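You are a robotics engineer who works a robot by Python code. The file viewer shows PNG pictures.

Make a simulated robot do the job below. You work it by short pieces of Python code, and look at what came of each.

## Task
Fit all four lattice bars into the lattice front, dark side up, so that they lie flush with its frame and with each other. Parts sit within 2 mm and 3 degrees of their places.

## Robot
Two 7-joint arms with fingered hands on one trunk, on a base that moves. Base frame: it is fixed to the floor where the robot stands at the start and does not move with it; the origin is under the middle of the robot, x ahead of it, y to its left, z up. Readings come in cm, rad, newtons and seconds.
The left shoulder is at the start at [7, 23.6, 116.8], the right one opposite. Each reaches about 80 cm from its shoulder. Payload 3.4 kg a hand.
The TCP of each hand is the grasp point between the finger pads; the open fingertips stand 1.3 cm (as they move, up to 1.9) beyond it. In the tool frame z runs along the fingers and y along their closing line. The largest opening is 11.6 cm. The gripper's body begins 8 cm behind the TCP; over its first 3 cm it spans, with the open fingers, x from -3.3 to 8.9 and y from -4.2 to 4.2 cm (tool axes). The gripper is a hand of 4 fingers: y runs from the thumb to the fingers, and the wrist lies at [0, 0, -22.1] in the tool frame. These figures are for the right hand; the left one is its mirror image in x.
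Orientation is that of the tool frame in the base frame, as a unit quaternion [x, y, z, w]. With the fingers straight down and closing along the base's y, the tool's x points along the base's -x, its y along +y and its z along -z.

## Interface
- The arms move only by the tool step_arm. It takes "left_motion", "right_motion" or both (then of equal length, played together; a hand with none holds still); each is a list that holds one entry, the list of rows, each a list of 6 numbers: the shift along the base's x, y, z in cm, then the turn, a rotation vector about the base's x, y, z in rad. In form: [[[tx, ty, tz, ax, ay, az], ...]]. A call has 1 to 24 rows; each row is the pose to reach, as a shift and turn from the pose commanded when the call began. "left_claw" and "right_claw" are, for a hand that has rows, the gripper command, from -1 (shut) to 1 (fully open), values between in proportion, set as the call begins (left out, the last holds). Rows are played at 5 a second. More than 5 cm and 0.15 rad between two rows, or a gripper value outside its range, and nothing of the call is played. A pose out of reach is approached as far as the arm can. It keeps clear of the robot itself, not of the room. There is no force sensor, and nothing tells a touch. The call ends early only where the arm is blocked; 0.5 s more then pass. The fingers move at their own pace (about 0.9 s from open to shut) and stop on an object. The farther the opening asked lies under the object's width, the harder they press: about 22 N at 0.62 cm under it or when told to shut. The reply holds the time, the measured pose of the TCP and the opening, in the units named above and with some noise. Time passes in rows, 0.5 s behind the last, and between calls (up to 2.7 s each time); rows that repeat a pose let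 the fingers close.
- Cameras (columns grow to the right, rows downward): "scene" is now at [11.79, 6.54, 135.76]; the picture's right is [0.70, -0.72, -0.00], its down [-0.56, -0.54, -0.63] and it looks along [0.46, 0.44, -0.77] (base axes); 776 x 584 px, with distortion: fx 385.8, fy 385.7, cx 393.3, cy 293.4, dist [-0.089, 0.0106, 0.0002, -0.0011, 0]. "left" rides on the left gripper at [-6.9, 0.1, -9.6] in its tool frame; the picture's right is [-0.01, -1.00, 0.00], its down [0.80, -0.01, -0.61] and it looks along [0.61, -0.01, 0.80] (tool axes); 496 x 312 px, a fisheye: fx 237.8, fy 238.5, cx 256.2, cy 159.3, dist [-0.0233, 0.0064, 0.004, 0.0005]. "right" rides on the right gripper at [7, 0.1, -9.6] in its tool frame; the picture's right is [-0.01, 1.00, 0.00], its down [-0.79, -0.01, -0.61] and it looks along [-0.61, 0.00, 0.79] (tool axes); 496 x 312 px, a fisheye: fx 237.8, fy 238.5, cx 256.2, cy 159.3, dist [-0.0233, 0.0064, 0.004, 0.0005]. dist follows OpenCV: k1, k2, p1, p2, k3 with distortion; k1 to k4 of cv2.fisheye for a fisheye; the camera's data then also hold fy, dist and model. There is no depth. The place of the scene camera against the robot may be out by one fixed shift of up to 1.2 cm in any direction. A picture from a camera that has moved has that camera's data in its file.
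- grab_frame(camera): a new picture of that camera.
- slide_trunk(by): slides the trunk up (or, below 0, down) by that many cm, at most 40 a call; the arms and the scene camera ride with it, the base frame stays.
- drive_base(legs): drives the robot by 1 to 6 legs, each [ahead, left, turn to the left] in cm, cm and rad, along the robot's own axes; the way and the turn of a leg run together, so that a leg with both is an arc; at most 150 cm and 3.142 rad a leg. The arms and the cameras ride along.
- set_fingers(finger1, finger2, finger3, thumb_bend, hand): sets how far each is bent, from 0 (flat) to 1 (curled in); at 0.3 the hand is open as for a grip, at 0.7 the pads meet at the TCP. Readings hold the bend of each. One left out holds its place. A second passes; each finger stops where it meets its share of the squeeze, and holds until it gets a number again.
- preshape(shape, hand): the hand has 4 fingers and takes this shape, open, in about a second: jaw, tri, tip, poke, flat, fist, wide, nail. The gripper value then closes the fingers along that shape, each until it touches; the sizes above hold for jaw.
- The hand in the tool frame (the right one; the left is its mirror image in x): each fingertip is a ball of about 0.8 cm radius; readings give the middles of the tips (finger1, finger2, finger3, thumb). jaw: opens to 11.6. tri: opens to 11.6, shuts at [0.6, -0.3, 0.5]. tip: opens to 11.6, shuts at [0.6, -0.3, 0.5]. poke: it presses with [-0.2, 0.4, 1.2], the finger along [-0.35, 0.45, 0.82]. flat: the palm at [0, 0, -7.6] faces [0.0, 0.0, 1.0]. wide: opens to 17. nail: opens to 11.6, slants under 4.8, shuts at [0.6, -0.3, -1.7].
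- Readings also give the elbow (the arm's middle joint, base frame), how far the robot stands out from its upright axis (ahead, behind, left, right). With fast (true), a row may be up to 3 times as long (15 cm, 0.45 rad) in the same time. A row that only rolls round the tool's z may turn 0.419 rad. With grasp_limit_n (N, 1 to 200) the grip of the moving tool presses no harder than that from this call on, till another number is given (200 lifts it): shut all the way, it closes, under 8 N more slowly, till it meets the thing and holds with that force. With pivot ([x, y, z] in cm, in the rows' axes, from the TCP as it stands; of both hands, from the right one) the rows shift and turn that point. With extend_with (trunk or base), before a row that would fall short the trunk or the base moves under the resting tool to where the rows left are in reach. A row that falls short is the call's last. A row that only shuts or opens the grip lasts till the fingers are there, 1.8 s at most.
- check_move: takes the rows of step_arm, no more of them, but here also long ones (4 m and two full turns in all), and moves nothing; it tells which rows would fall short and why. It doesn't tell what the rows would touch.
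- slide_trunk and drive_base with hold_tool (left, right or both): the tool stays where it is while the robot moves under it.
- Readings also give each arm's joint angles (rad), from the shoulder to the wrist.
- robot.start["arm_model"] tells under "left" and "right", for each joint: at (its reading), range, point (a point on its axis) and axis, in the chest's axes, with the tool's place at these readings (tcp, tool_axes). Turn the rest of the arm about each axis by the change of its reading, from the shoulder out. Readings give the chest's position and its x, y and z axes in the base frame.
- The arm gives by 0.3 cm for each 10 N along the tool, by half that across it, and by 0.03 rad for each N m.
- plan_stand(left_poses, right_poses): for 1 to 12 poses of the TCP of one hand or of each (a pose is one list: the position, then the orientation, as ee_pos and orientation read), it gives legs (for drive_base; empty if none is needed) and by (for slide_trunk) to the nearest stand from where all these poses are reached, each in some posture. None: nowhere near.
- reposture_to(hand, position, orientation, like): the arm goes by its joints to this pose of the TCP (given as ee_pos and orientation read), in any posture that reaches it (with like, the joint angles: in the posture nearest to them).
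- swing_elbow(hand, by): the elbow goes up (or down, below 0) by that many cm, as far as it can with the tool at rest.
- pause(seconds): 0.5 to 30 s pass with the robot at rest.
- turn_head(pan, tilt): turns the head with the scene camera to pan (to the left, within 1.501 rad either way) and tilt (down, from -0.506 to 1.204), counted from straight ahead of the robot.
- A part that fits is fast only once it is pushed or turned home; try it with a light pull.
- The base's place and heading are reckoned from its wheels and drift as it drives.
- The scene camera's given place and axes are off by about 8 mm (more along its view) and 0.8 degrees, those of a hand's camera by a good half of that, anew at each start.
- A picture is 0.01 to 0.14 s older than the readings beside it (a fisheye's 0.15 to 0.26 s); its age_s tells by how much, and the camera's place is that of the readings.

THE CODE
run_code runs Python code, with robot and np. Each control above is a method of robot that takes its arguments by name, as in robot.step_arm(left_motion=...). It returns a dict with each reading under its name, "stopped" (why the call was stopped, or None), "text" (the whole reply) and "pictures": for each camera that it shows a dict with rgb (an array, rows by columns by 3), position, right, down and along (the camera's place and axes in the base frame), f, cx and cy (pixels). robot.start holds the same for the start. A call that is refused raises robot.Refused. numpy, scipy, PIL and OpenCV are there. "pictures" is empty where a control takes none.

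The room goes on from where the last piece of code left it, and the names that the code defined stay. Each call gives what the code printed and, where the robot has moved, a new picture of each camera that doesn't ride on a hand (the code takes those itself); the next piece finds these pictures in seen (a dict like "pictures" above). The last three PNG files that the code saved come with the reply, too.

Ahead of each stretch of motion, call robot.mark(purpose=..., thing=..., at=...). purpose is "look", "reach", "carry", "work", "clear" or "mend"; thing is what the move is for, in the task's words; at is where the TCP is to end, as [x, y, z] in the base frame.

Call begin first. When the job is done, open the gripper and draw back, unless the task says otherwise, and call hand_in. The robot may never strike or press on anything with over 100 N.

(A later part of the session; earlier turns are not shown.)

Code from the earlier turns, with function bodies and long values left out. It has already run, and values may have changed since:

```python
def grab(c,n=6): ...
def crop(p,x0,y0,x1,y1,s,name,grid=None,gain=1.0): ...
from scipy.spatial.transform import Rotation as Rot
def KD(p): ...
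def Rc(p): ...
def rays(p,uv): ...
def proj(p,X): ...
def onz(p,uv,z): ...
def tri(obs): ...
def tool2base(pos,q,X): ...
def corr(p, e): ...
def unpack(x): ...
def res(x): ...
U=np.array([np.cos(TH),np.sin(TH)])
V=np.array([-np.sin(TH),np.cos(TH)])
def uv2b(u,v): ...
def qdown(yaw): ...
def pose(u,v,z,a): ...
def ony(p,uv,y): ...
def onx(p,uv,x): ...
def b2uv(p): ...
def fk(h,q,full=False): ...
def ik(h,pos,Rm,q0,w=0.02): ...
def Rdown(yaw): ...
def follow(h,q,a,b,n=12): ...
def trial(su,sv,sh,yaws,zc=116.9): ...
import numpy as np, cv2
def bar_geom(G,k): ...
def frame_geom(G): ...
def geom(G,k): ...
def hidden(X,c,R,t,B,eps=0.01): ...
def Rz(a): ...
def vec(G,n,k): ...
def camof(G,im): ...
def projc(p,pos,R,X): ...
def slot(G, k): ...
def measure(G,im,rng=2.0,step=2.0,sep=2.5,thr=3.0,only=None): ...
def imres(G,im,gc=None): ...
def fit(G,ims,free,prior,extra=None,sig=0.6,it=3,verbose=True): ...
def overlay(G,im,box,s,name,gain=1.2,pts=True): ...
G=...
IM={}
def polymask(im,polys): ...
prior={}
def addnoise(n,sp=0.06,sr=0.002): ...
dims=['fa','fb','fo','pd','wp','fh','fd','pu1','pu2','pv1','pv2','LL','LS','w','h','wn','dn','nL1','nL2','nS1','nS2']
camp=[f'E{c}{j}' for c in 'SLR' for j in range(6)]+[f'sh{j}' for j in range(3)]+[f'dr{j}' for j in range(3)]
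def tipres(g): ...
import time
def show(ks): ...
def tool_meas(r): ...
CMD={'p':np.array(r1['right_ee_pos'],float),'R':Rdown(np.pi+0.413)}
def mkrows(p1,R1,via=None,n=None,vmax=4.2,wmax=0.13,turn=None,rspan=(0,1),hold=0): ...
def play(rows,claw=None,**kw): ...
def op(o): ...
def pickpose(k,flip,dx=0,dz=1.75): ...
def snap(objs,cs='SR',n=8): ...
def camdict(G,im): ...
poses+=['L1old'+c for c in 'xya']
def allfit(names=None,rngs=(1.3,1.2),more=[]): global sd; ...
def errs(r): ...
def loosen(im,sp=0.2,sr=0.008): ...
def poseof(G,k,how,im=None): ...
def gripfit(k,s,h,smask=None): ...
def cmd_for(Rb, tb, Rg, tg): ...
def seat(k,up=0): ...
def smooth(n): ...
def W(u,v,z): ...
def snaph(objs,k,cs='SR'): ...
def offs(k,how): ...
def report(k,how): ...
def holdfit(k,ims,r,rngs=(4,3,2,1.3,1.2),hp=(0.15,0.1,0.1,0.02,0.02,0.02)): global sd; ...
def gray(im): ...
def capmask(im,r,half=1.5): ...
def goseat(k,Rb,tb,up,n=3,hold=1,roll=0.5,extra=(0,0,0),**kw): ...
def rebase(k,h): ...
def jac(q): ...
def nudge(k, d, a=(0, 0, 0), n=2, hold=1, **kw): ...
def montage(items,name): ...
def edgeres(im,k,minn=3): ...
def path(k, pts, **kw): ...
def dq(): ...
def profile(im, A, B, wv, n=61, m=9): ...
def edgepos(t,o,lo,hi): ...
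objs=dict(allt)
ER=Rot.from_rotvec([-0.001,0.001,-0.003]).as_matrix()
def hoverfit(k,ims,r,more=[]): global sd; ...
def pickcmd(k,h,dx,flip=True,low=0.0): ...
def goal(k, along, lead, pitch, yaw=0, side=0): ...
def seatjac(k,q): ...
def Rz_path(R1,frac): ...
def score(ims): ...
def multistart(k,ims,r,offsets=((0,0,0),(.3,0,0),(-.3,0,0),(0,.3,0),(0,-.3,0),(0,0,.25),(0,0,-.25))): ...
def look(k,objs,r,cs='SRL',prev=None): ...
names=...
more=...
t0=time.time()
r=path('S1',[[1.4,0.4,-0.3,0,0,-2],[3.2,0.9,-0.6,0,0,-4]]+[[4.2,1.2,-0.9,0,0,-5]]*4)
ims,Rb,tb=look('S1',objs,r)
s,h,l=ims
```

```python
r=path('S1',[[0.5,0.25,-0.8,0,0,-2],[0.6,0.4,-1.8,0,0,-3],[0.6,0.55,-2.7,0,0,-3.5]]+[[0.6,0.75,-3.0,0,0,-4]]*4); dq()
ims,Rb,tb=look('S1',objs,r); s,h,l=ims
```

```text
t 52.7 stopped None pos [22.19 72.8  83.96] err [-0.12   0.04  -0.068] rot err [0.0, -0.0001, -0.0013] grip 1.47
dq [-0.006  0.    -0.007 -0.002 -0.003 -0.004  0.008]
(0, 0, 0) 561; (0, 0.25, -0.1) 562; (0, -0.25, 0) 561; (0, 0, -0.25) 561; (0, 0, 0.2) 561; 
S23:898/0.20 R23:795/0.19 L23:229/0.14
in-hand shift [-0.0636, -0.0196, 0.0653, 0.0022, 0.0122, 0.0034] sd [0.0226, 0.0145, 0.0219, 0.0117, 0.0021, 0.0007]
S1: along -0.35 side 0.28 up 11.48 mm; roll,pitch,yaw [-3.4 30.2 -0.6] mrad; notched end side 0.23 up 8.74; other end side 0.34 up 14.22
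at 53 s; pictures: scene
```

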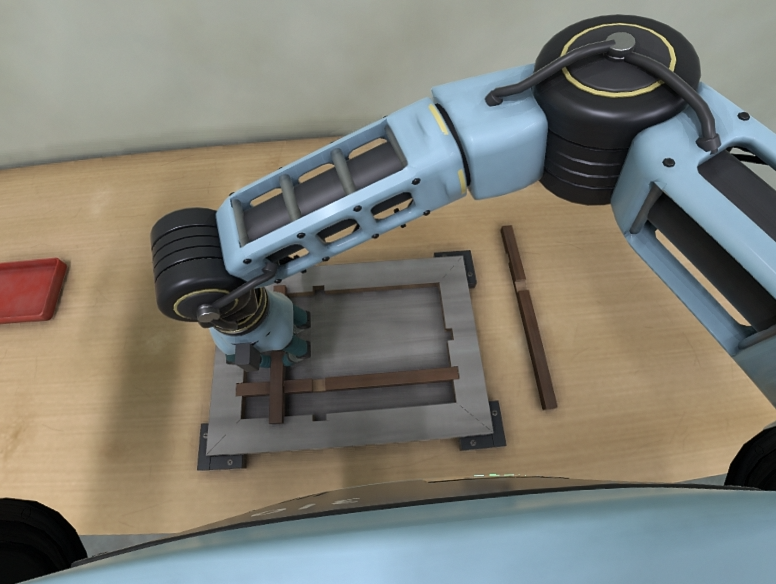

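```python
H=G['fh']; v=G['pv1']
for n in ('S1','S2','S3','S17','L1','L17','S0'):
    print(n,'near,far back',[edgepos(*profile(IM[n],[sg*8.8,v,H],[sg*9.6,v,H],[0,0.45,0]),8.8,9.6) for sg in (-1,1)],'across near/far',[edgepos(*profile(IM[n],[sg*8.75,v+e*.45,H],[sg*8.75,v+e*1.3,H],[0.15,0,0]),e*.45,e*1.3) for sg in (-1,1) for e in (-1,1)])
for n in ('S20','S21','S22','S23','L20','L21','L22','L23'):
    d,a,_,_=offs('S1',IM[n]['objs']['S1']); o=[]
    for sg in (1,-1):
        z=H-G['fd']+d[2]-sg*a[1]*9.08+G['h']; c=9.08+sg*(d[0]+a[1]*1.3)
        o.append(round(edgepos(*profile(IM[n],[-sg*(c-.5),v-d[1],z],[-sg*(c+.5),v-d[1],z],[0,0.45,0]),c-.5,c+.5)-c,3))
    print(n,'end edge minus model (near, far; + = outward)',o,'along',round(d[0],3))
montage([(IM[n]['p'],(260,400,295,435),11,1.2) for n in ('S17','S21','S22','S23')],'a.png')
montage([(IM[n]['p'],(422,10,462,50),10,1.2) for n in ('L17','L21','L22','L23')],'b.png')
crop(h['p'],0,0,496,312,3,'c.png',gain=1.3)
```

```text
S1 near,far back [9.11, 9.134] across near/far [-0.837, 0.83, -0.809, 0.862]
S2 near,far back [9.122, 9.139] across near/far [-0.825, 0.815, -0.816, 0.839]
S3 near,far back [9.125, 9.116] across near/far [-0.86, 0.84, -0.844, 0.846]
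S17 near,far back [9.107, 9.115] across near/far [-0.824, 0.852, -0.806, 0.847]
L1 near,far back [9.062, 9.121] across near/far [-0.792, 0.78, -0.806, 0.802]
L17 near,far back [9.075, 9.126] across near/far [-0.791, 0.762, -0.804, 0.766]
S0 near,far back [9.111, 9.168] across near/far [-0.767, 0.845, -0.719, 0.861]
S20 end edge minus model (near, far; + = outward) [np.float64(0.173), np.float64(-0.004)] along -0.448
S21 end edge minus model (near, far; + = outward) [np.float64(0.453), np.float64(-0.006)] along -0.361
S22 end edge minus model (near, far; + = outward) [np.float64(0.128), np.float64(0.384)] along -0.019
S23 end edge minus model (near, far; + = outward) [np.float64(0.11), np.float64(0.242)] along -0.035
L20 end edge minus model (near, far; + = outward) [np.float64(0.003), np.float64(0.044)] along -0.448
L21 end edge minus model (near, far; + = outward) [np.float64(0.001), np.float64(0.053)] along -0.361
L22 end edge minus model (near, far; + = outward) [np.float64(0.002), np.float64(0.079)] along -0.019
L23 end edge minus model (near, far; + = outward) [np.float64(-0.011), np.float64(0.083)] along -0.035
at 53 s; pictures: a.png, b.png, c.png
```

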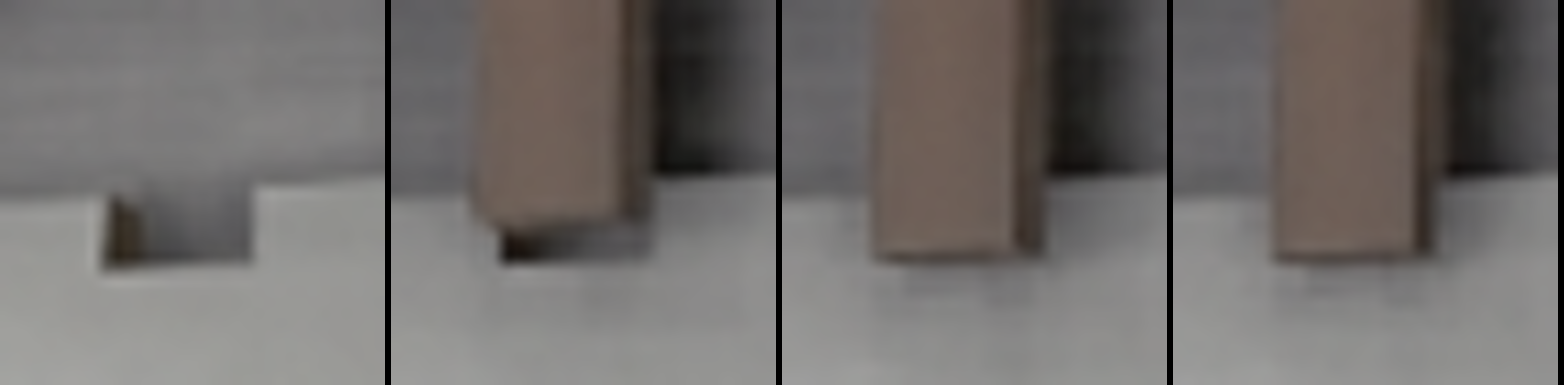

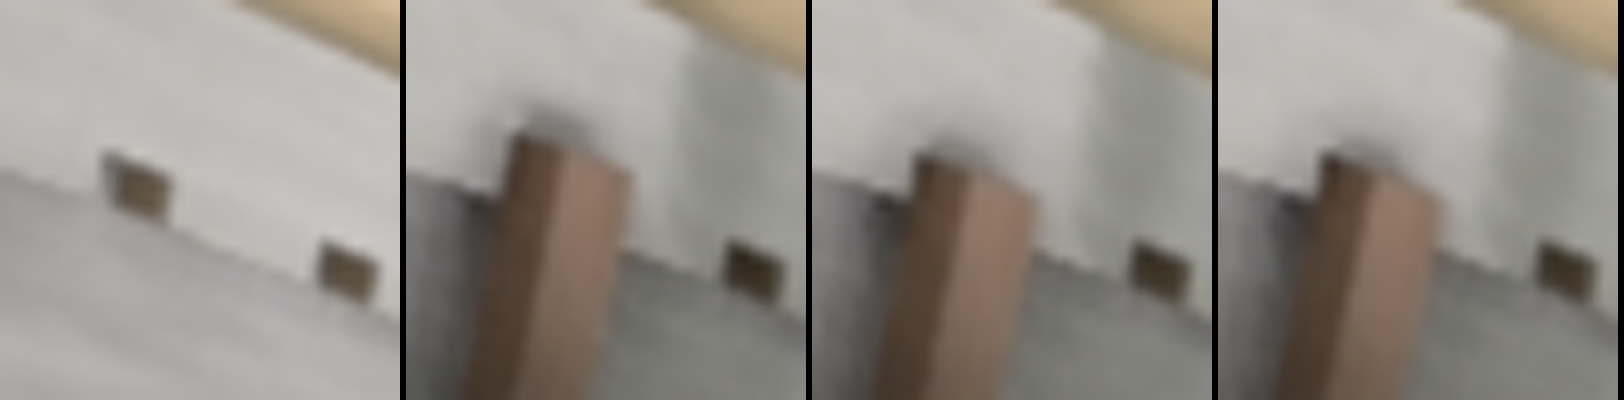

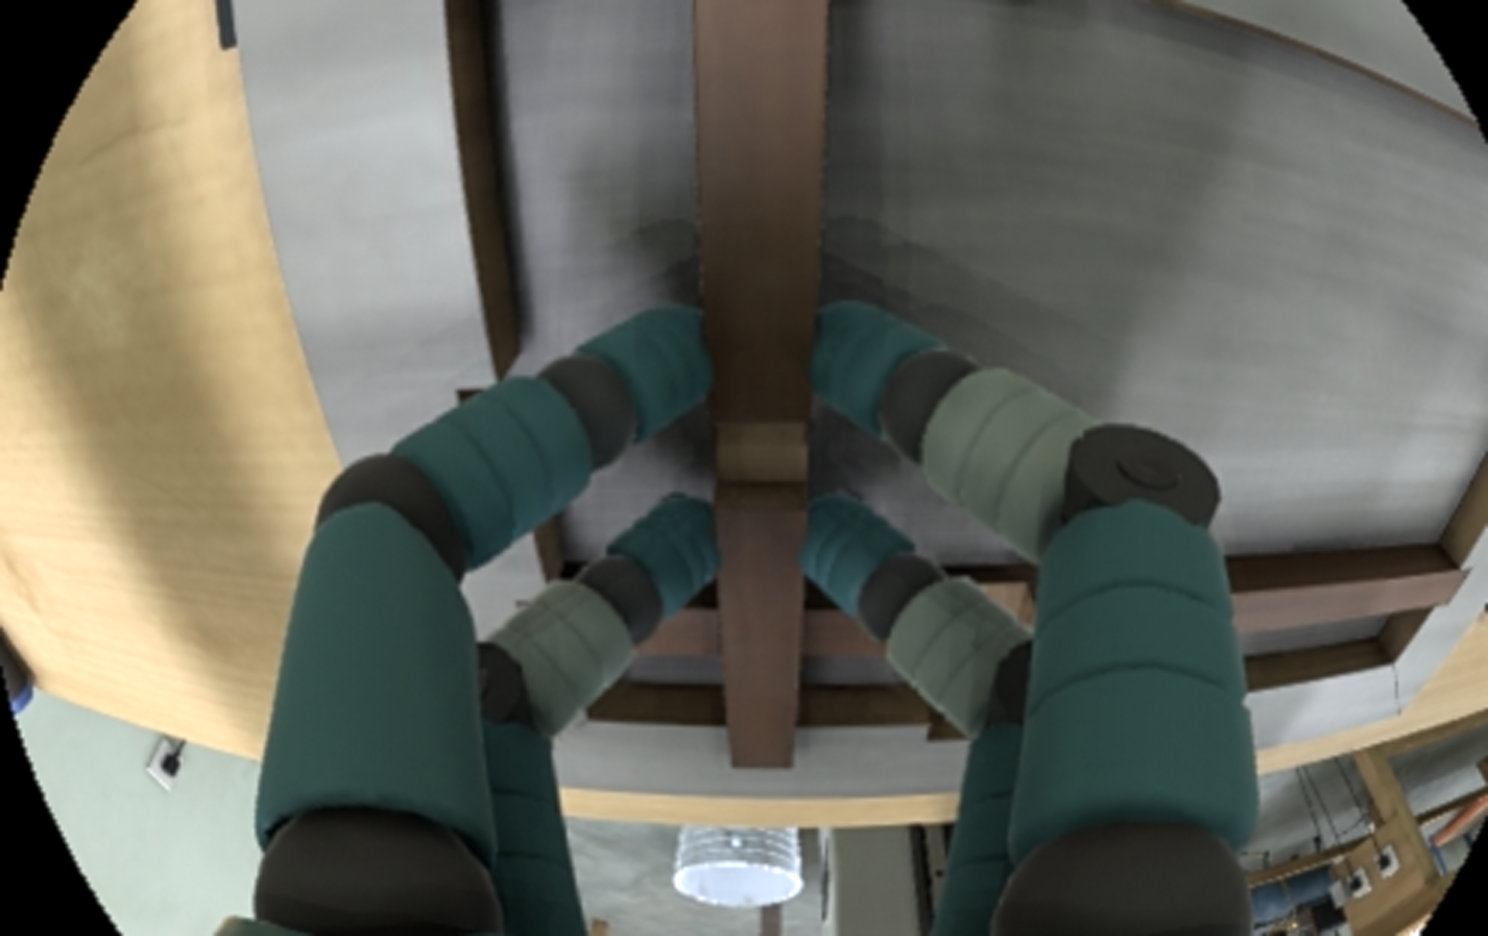

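```python
r=path('S1',[[0.6,0,0,0,0,0],[1.1,-0.1,0,0,0,0],[1.2,-0.3,-0.1,0,0,0]]+[[1.2,-0.4,-0.2,0,0,0]]*4); dq()
ims,Rb,tb=look('S1',objs,r); s,h,l=ims
```

```text
t 54.2 stopped None pos [22.18 72.78 83.94] err [-0.004  0.03  -0.068] rot err [0.0, -0.0001, -0.0032] grip 1.47
dq [ 0.     0.002  0.     0.006 -0.002 -0.002  0.004]
(0, 0, 0) 553; (0, 0.25, -0.1) 553; (0, -0.25, 0) 553; (0, 0, -0.25) 553; (0, 0, 0.2) 553; 
S24:885/0.19 R24:780/0.17 L24:232/0.14
in-hand shift [-0.0877, -0.0245, 0.068, 0.0021, 0.0012, 0.004] sd [0.0257, 0.0146, 0.0229, 0.0119, 0.0022, 0.0008]
S1: along -0.46 side 0.31 up 10.61 mm; roll,pitch,yaw [-4.5 18.3 -0.6] mrad; notched end side 0.26 up 8.95; other end side 0.36 up 12.27
at 54 s; pictures: scene
```

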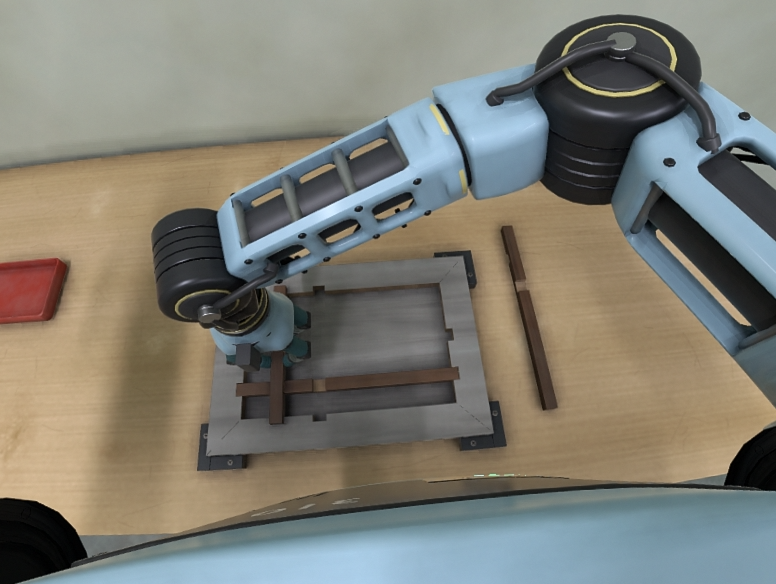

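```python
r=path('S1',[[-0.7,0,-1.0,0,0,-0],[-1.2,-0.1,-3,0,-2,0],[-1.3,-0.1,-5.2,0,-4,0],[-1.3,-0.1,-7.4,0,-6,0],[-1.3,-0.1,-9.3,0,-8,0]]+[[-1.3,-0.1,-10.5,0,-9,0]]*4); dq(); print(r['right_fingertips'])
ims,Rb,tb=look('S1',objs,r); s,h,l=ims
overlay(G,h,(0,0,496,312),3,'a.png',pts=False); crop(s['p'],200,260,350,440,6,'b.png',gain=1.3); crop(l['p'],380,0,496,150,7,'c.png',gain=1.3)
```

```text
t 56.1 stopped None pos [22.18 72.74 82.98] err [-0.119 -0.07   0.022] rot err [0.0019, -0.0006, -0.0075] grip 1.39
dq [-0.019 -0.003 -0.018 -0.021 -0.007 -0.015 -0.011]
[[1.97, 1.34, 0.45], [-1.91, 1.25, 0.42], [-1.89, -1.44, 0.45], [1.9, -1.38, 0.47]]
(0, 0, 0) 569; (0, 0.25, -0.1) 569; (0, -0.25, 0) 450; (0, 0, -0.25) 569; (0, 0, 0.2) 577; 
S25:863/0.20 R25:806/0.20 L25:215/0.14
in-hand shift [-0.0614, -0.0402, 0.0724, 0.0127, -0.0168, 0.0057] sd [0.0233, 0.0154, 0.022, 0.0124, 0.0022, 0.0008]
S1: along -0.36 side 0.34 up 1.34 mm; roll,pitch,yaw [ 5.5 -5.4 -0.8] mrad; notched end side 0.27 up 1.83; other end side 0.42 up 0.86
at 56 s; pictures: scene, a.png, b.png, c.png
```

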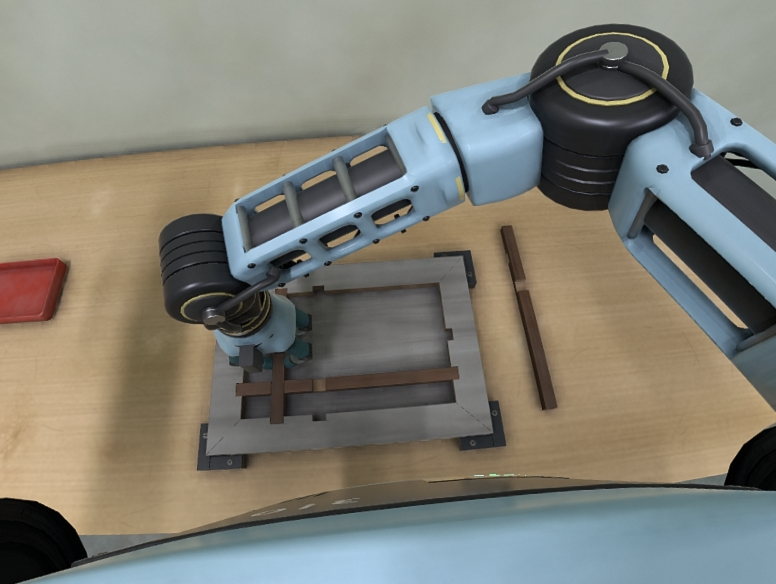

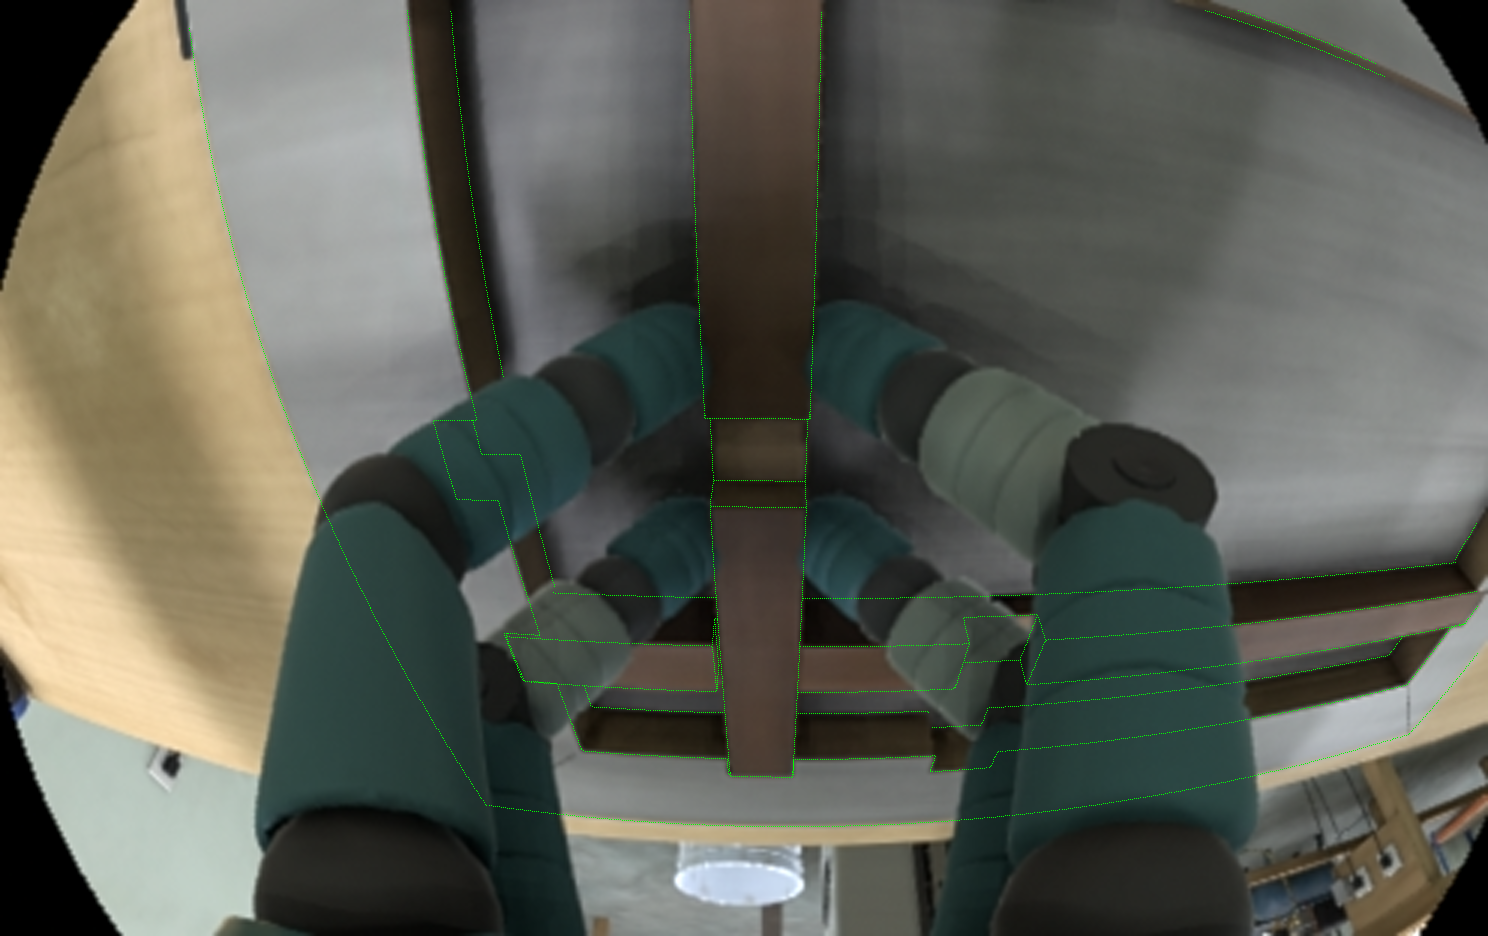

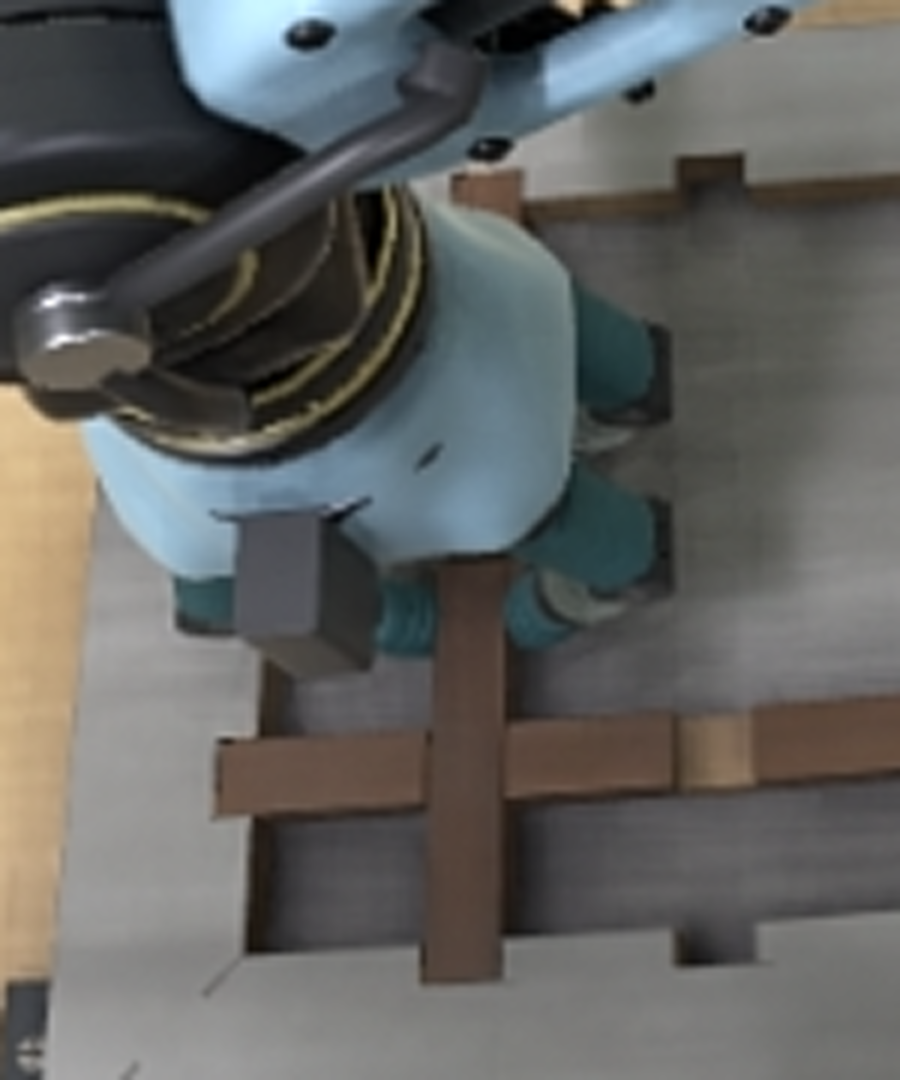

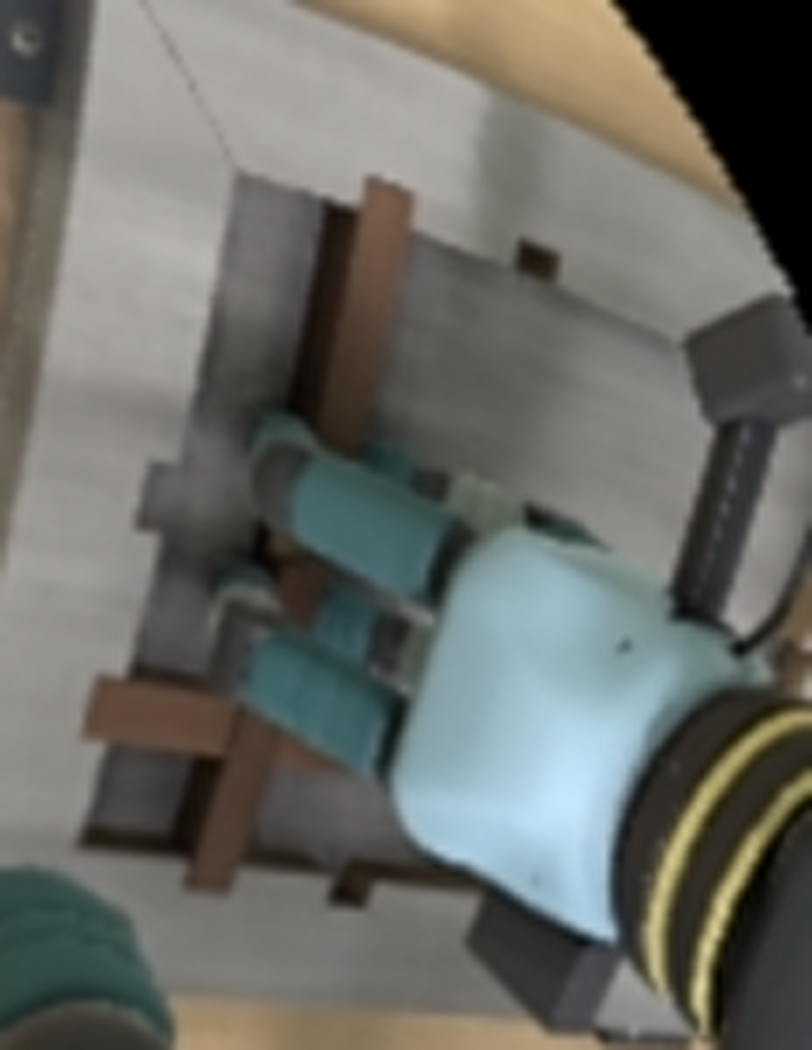

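```python
r=path('S1',[[0,0,-1.2,0,0,0],[0,0,-1.2,0,0,0]])
p0=CMD['p']
robot.mark(purpose='clear',thing='short lattice bar with one notch up and one down',at=[float(p0[0]),float(p0[1]),89.0])
G.update({f'S1in_{j}':v for j,v in enumerate([-0.035,0.03,0.09,0,0,0])}); objs['S1']='S1in'
for j,v in enumerate((0.1,0.1,0.2,0.02,0.02,0.01)): prior[f'S1in_{j}']=(0,v)
pp,Rp=pickpose('L2',False,dx=0,dz=1.38); EP=np.array([-0.15,-0.05,0.03]); hov=pp+[0,0,3.5]-EP
rows=mkrows(hov,ER.T@Rp,via=[p0+[0,0,11],p0+[0,0,8],hov+np.r_[U*3,7]],n=17,rspan=(0.15,0.95),hold=2)
A=np.array(rows); print(np.c_[b2uv(A[:,:3]+p0),A[:,2]+p0[2]].round(1).tolist()); print(np.linalg.norm(np.diff(A[:,:3],axis=0),axis=1).max(),np.linalg.norm(np.diff(A[:,3:],axis=0),axis=1).max())
t=robot.check_move(right_motion=[rows])['text']; print(t)
if t.startswith('every'):
    r=play([[0,0,0,0,0,0]],claw=op(2.4))
    robot.mark(purpose='reach',thing='long lattice bar with one notch up and one down',at=[*map(float,pp)])
    r=play(rows); print(r['right_joint angles'])
    s,h,l=snap(objs,'SRL')
    overlay(G,h,(0,0,496,312),3,'a.png'); overlay(G,s,(180,100,660,480),3,'b.png')
```

```text
t 56.6 stopped None pos [22.18 72.75 82.97] err [-0.119 -0.06   0.132] rot err [0.0019, -0.0006, -0.0075] grip 1.39
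[[49.0, 58.3, 83.1], [49.0, 58.3, 83.9], [49.0, 58.3, 85.5], [49.0, 57.9, 87.7], [49.4, 56.2, 89.8], [50.0, 52.9, 90.7], [50.6, 49.2, 91.0], [51.3, 45.1, 90.9], [52.0, 40.9, 90.6], [52.6, 36.9, 90.1], [53.0, 33.1, 89.5], [53.3, 29.8, 88.8], [53.5, 27.0, 87.9], [53.4, 25.1, 86.9], [53.2, 24.0, 85.8], [52.9, 23.8, 85.1], [52.8, 23.7, 84.8], [52.8, 23.7, 84.8], [52.8, 23.7, 84.8]]
4.21134738652357 0.0013383004040108204
every row is in reach
right fingertips at the last pose, as now bent (base frame): [[41.4, 42.0, 84.4], [37.9, 40.5, 84.4], [36.9, 42.9, 84.4], [40.3, 44.4, 84.4]]
t 57.9 stopped None pos [22.13 72.73 82.94] err [-0.169 -0.08   0.102] rot err [0.0023, -0.0026, -0.0032] grip 2.41
t 62.2 stopped None pos [39.14 42.21 84.98] err [-0.175 -0.278  0.138] rot err [0.0018, -0.0025, -0.0033] grip 2.35
[1.642, 1.119, -2.025, 2.363, -1.836, 1.274, -0.298]
at 62 s; pictures: scene, a.png, b.png
```

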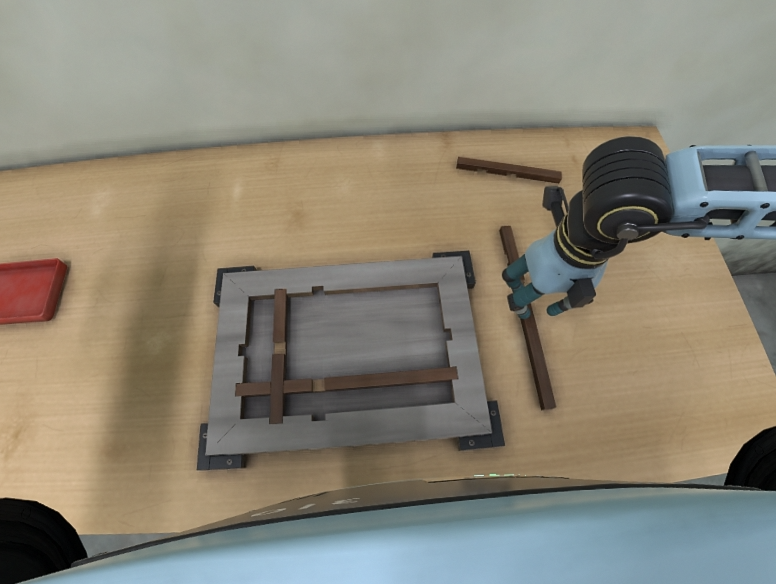

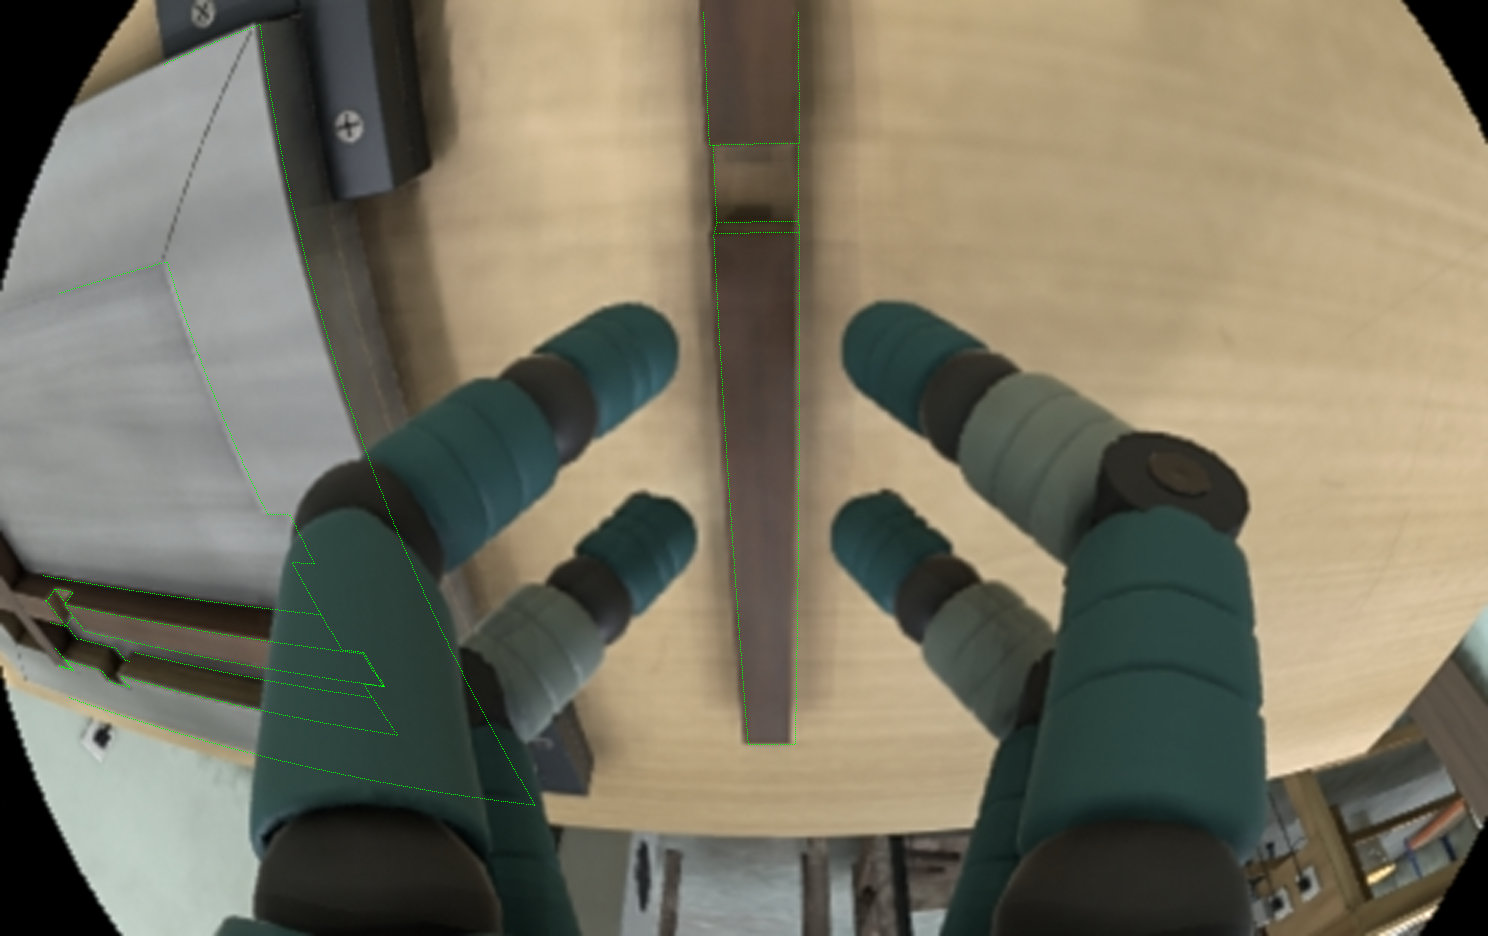

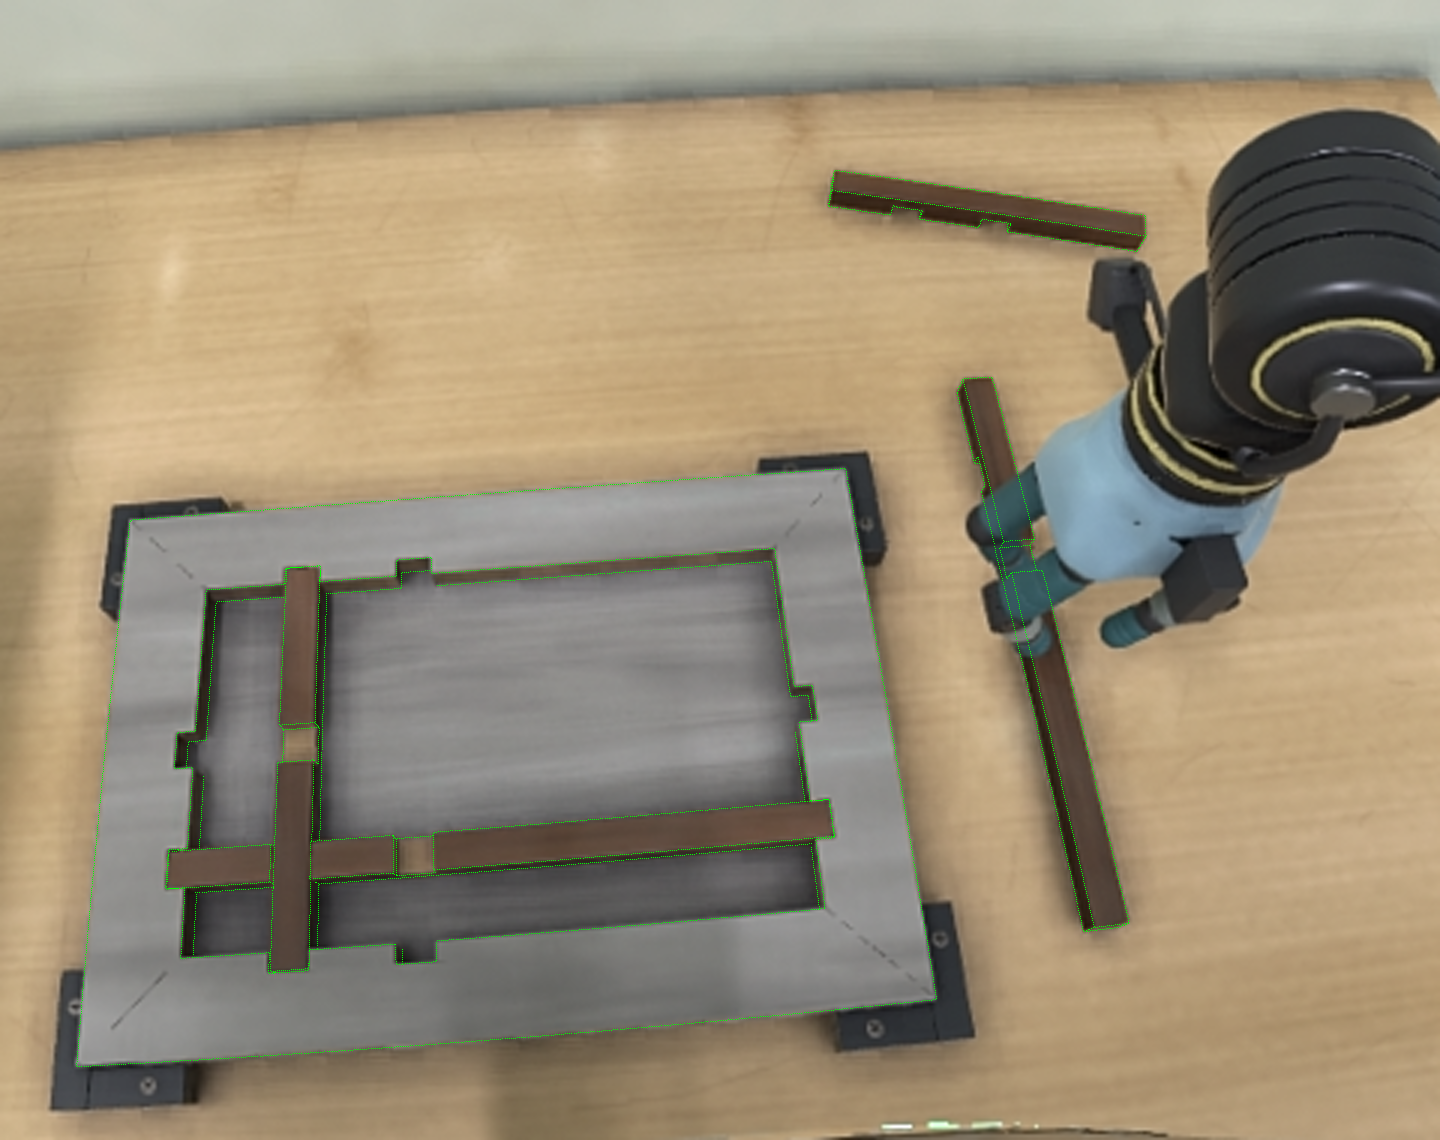

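```python
hoverfit('L2',[s,h,l],r,[f'{k}in_{j}' for k in ('L1','S1') for j in range(6)]); report('L1','L1in'); report('S1','S1in')
tp,tR=pickcmd('L2',h,-0.1,flip=False,low=0.0); print(tp-CMD['p'],Rot.from_matrix(tR@CMD['R'].T).as_rotvec(),tp+EP-pp)
if np.linalg.norm((tp+EP-pp))<0.6:
    r=play(mkrows(tp,tR,n=6,hold=1))
    r=play([[0,0,0,0,0,0]],claw=-1,grasp_limit_n=14); print(r['right_fingertips'])
    s,h=snap(objs,'SR'); capmask(s,r)
    Rb,tb=gripfit('L2',s,h)
    overlay(G,h,(0,0,496,312),3,'a.png')
```

```text
S26:1282/0.20 R26:567/0.20 L26:410/0.13
L2 shift [ 0.011 -0.016 -0.   ]
L1: along -0.34 side 0.09 up 0.82 mm; roll,pitch,yaw [-3.5  0.2  2.1] mrad; notched end side 0.38 up 0.80; other end side -0.21 up 0.84
S1: along -0.08 side 0.00 up 0.70 mm; roll,pitch,yaw [12.4  1.4  0.8] mrad; notched end side 0.07 up 0.57; other end side -0.07 up 0.83
[-0.365  0.169 -3.512] [-0.006  0.003  0.017] [-0.365  0.169 -0.012]
t 63.8 stopped None pos [38.85 42.52 81.41] err [-0.1   -0.137  0.079] rot err [0.005, -0.0021, -0.0039] grip 2.34
t 64.6 stopped None pos [38.73 42.71 81.38] err [-0.22   0.053  0.049] rot err [0.0069, -0.0017, -0.0039] grip 1.17
[[1.9, 1.54, 0.47], [-1.95, 1.38, 0.64], [-1.89, -1.49, 0.45], [1.94, -1.42, 0.57]]
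S27:1284/0.22 R27:393/0.18
S27:1284/0.21 R27:526/0.22
S27:1278/0.20 R27:523/0.22
S27:1271/0.19 R27:521/0.22
moved [-0.1851, 0.2554, 0.0052] cam noise [-0.061, -0.073, -0.124] [-0.0005, -0.0001, -0.0018]
at 65 s; pictures: scene, a.png
```

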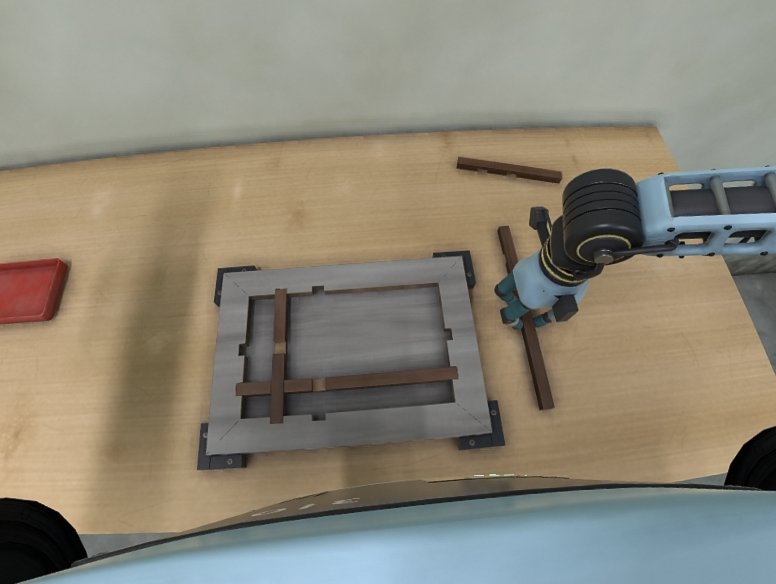

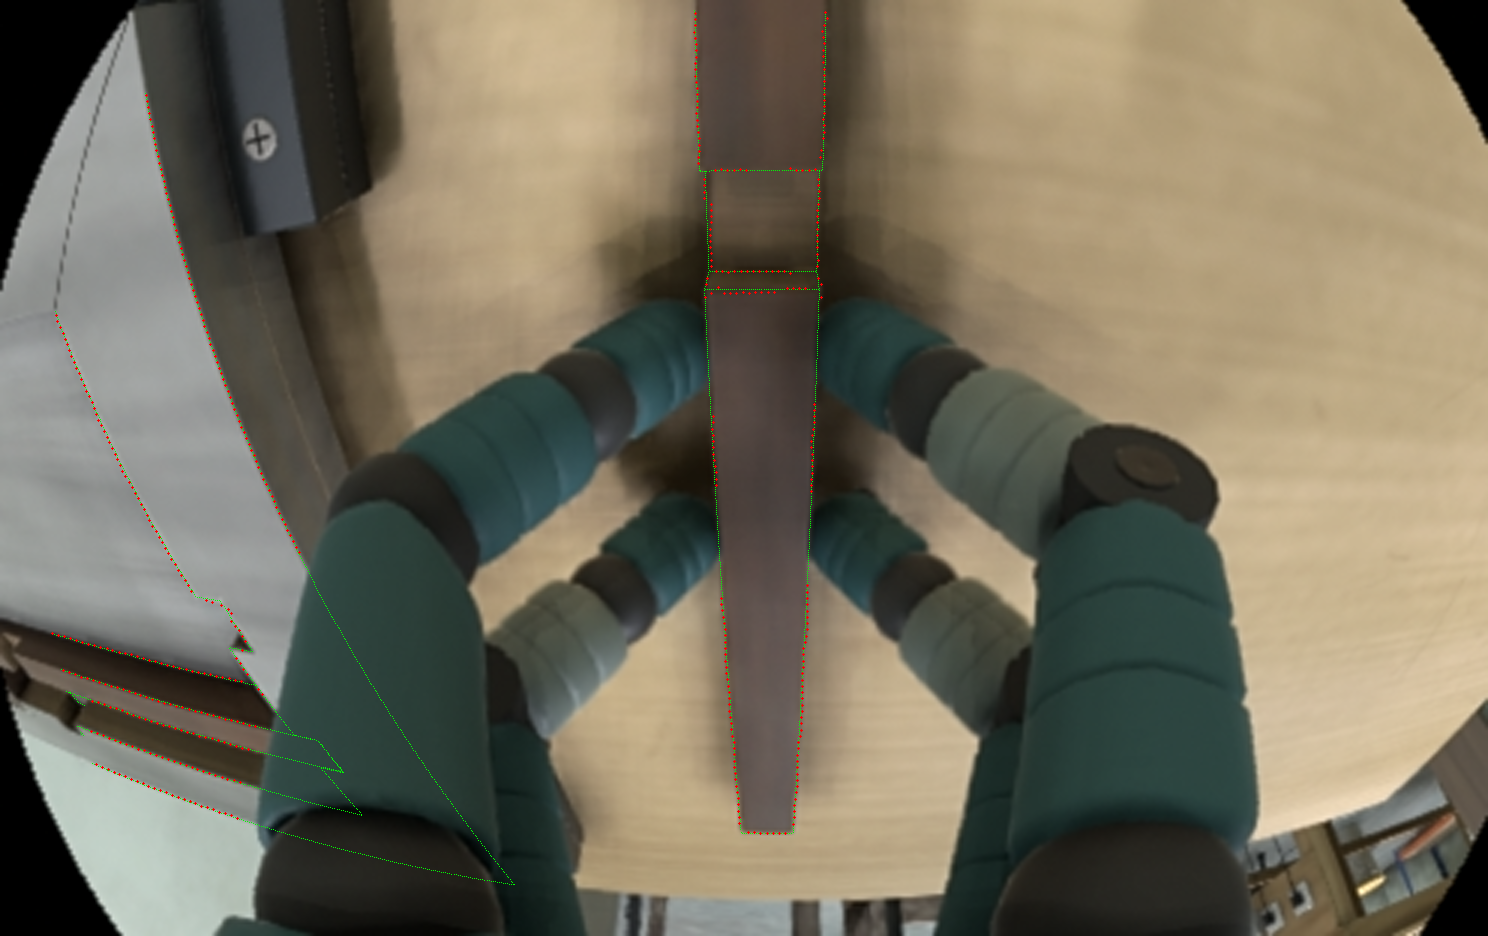

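```python
Rg,tg=goal('L2',-6,6.5,17); tp,tR=cmd_for(Rb,tb,Rg,tg); p0=CMD['p']
rows=mkrows(tp,tR,via=[p0+[0,0,10],p0+np.r_[U*2,8],tp+np.r_[-V*4,6]],n=20,rspan=(0.12,0.97),hold=3)
A=np.array(rows); print(np.c_[b2uv(A[:,:3]+p0),A[:,2]+p0[2],A[:,5]].round(2).tolist()); print(np.linalg.norm(np.diff(A[:,:3],axis=0),axis=1).max(),np.linalg.norm(np.diff(A[:,3:],axis=0),axis=1).max())
t=robot.check_move(right_motion=[rows])['text']; print(t)
if t.startswith('every') and np.linalg.norm(np.diff(A[:,3:],axis=0),axis=1).max()<0.15:
    robot.mark(purpose='carry',thing='long lattice bar with one notch up and one down',at=[*map(float,seat('L2')[1]+[0,0,1.35])])
    r=play(rows); print(r['right_joint angles'])
    ims,Rb,tb=look('L2',objs,r); s,h,l=ims
    overlay(G,h,(0,0,496,312),3,'a.png'); overlay(G,s,(180,230,500,480),4,'b.png'); overlay(G,l,(330,0,496,180),6,'c.png')
```

```text
[[52.52, 24.05, 81.46, 0.0], [52.52, 24.05, 81.91, 0.0], [52.54, 24.05, 82.73, 0.01], [52.57, 24.08, 83.92, 0.04], [52.65, 24.22, 85.47, 0.1], [52.76, 24.8, 87.27, 0.18], [52.74, 26.43, 88.7, 0.28], [52.51, 28.76, 89.35, 0.4], [52.14, 31.33, 89.58, 0.52], [51.71, 33.97, 89.59, 0.65], [51.23, 36.61, 89.43, 0.79], [50.76, 39.15, 89.14, 0.93], [50.31, 41.51, 88.74, 1.06], [49.92, 43.62, 88.22, 1.18], [49.61, 45.4, 87.61, 1.3], [49.39, 46.79, 86.94, 1.39], [49.26, 47.77, 86.28, 1.47], [49.21, 48.36, 85.72, 1.53], [49.2, 48.64, 85.37, 1.55], [49.2, 48.72, 85.26, 1.56], [49.2, 48.72, 85.26, 1.56], [49.2, 48.72, 85.26, 1.56], [49.2, 48.72, 85.26, 1.56]]
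2.683391670895903 0.13680751562262908
every row is in reach
right fingertips at the last pose, as now bent (base frame): [[26.7, 66.3, 84.7], [28.1, 62.8, 84.8], [25.5, 61.6, 84.8], [24.0, 65.1, 84.7]]
t 69.4 stopped None pos [26.11 64.02 85.17] err [-0.141 -0.045 -0.089] rot err [-0.002, 0.003, -0.007] grip 1.08
[1.583, 0.094, -1.873, 1.937, -1.663, 1.307, -1.29]
(0, 0, 0) 738; (0, 0.25, -0.1) 738; (0, -0.25, 0) 738; (0, 0, -0.25) 738; (0, 0, 0.2) 738; 
S28:818/0.24 R28:1030/0.23 L28:381/0.16
in-hand shift [-0.0049, -0.0235, 0.0666, -0.0095, 0.0106, -0.0085] sd [0.0099, 0.0091, 0.0195, 0.0079, 0.0016, 0.0005]
L2: along -7.10 side -0.46 up 21.12 mm; roll,pitch,yaw [ -8.7  34.3 -14.1] mrad; notched end side -2.45 up 16.29; other end side 1.53 up 25.96
at 69 s; pictures: scene, a.png, b.png, c.png
```

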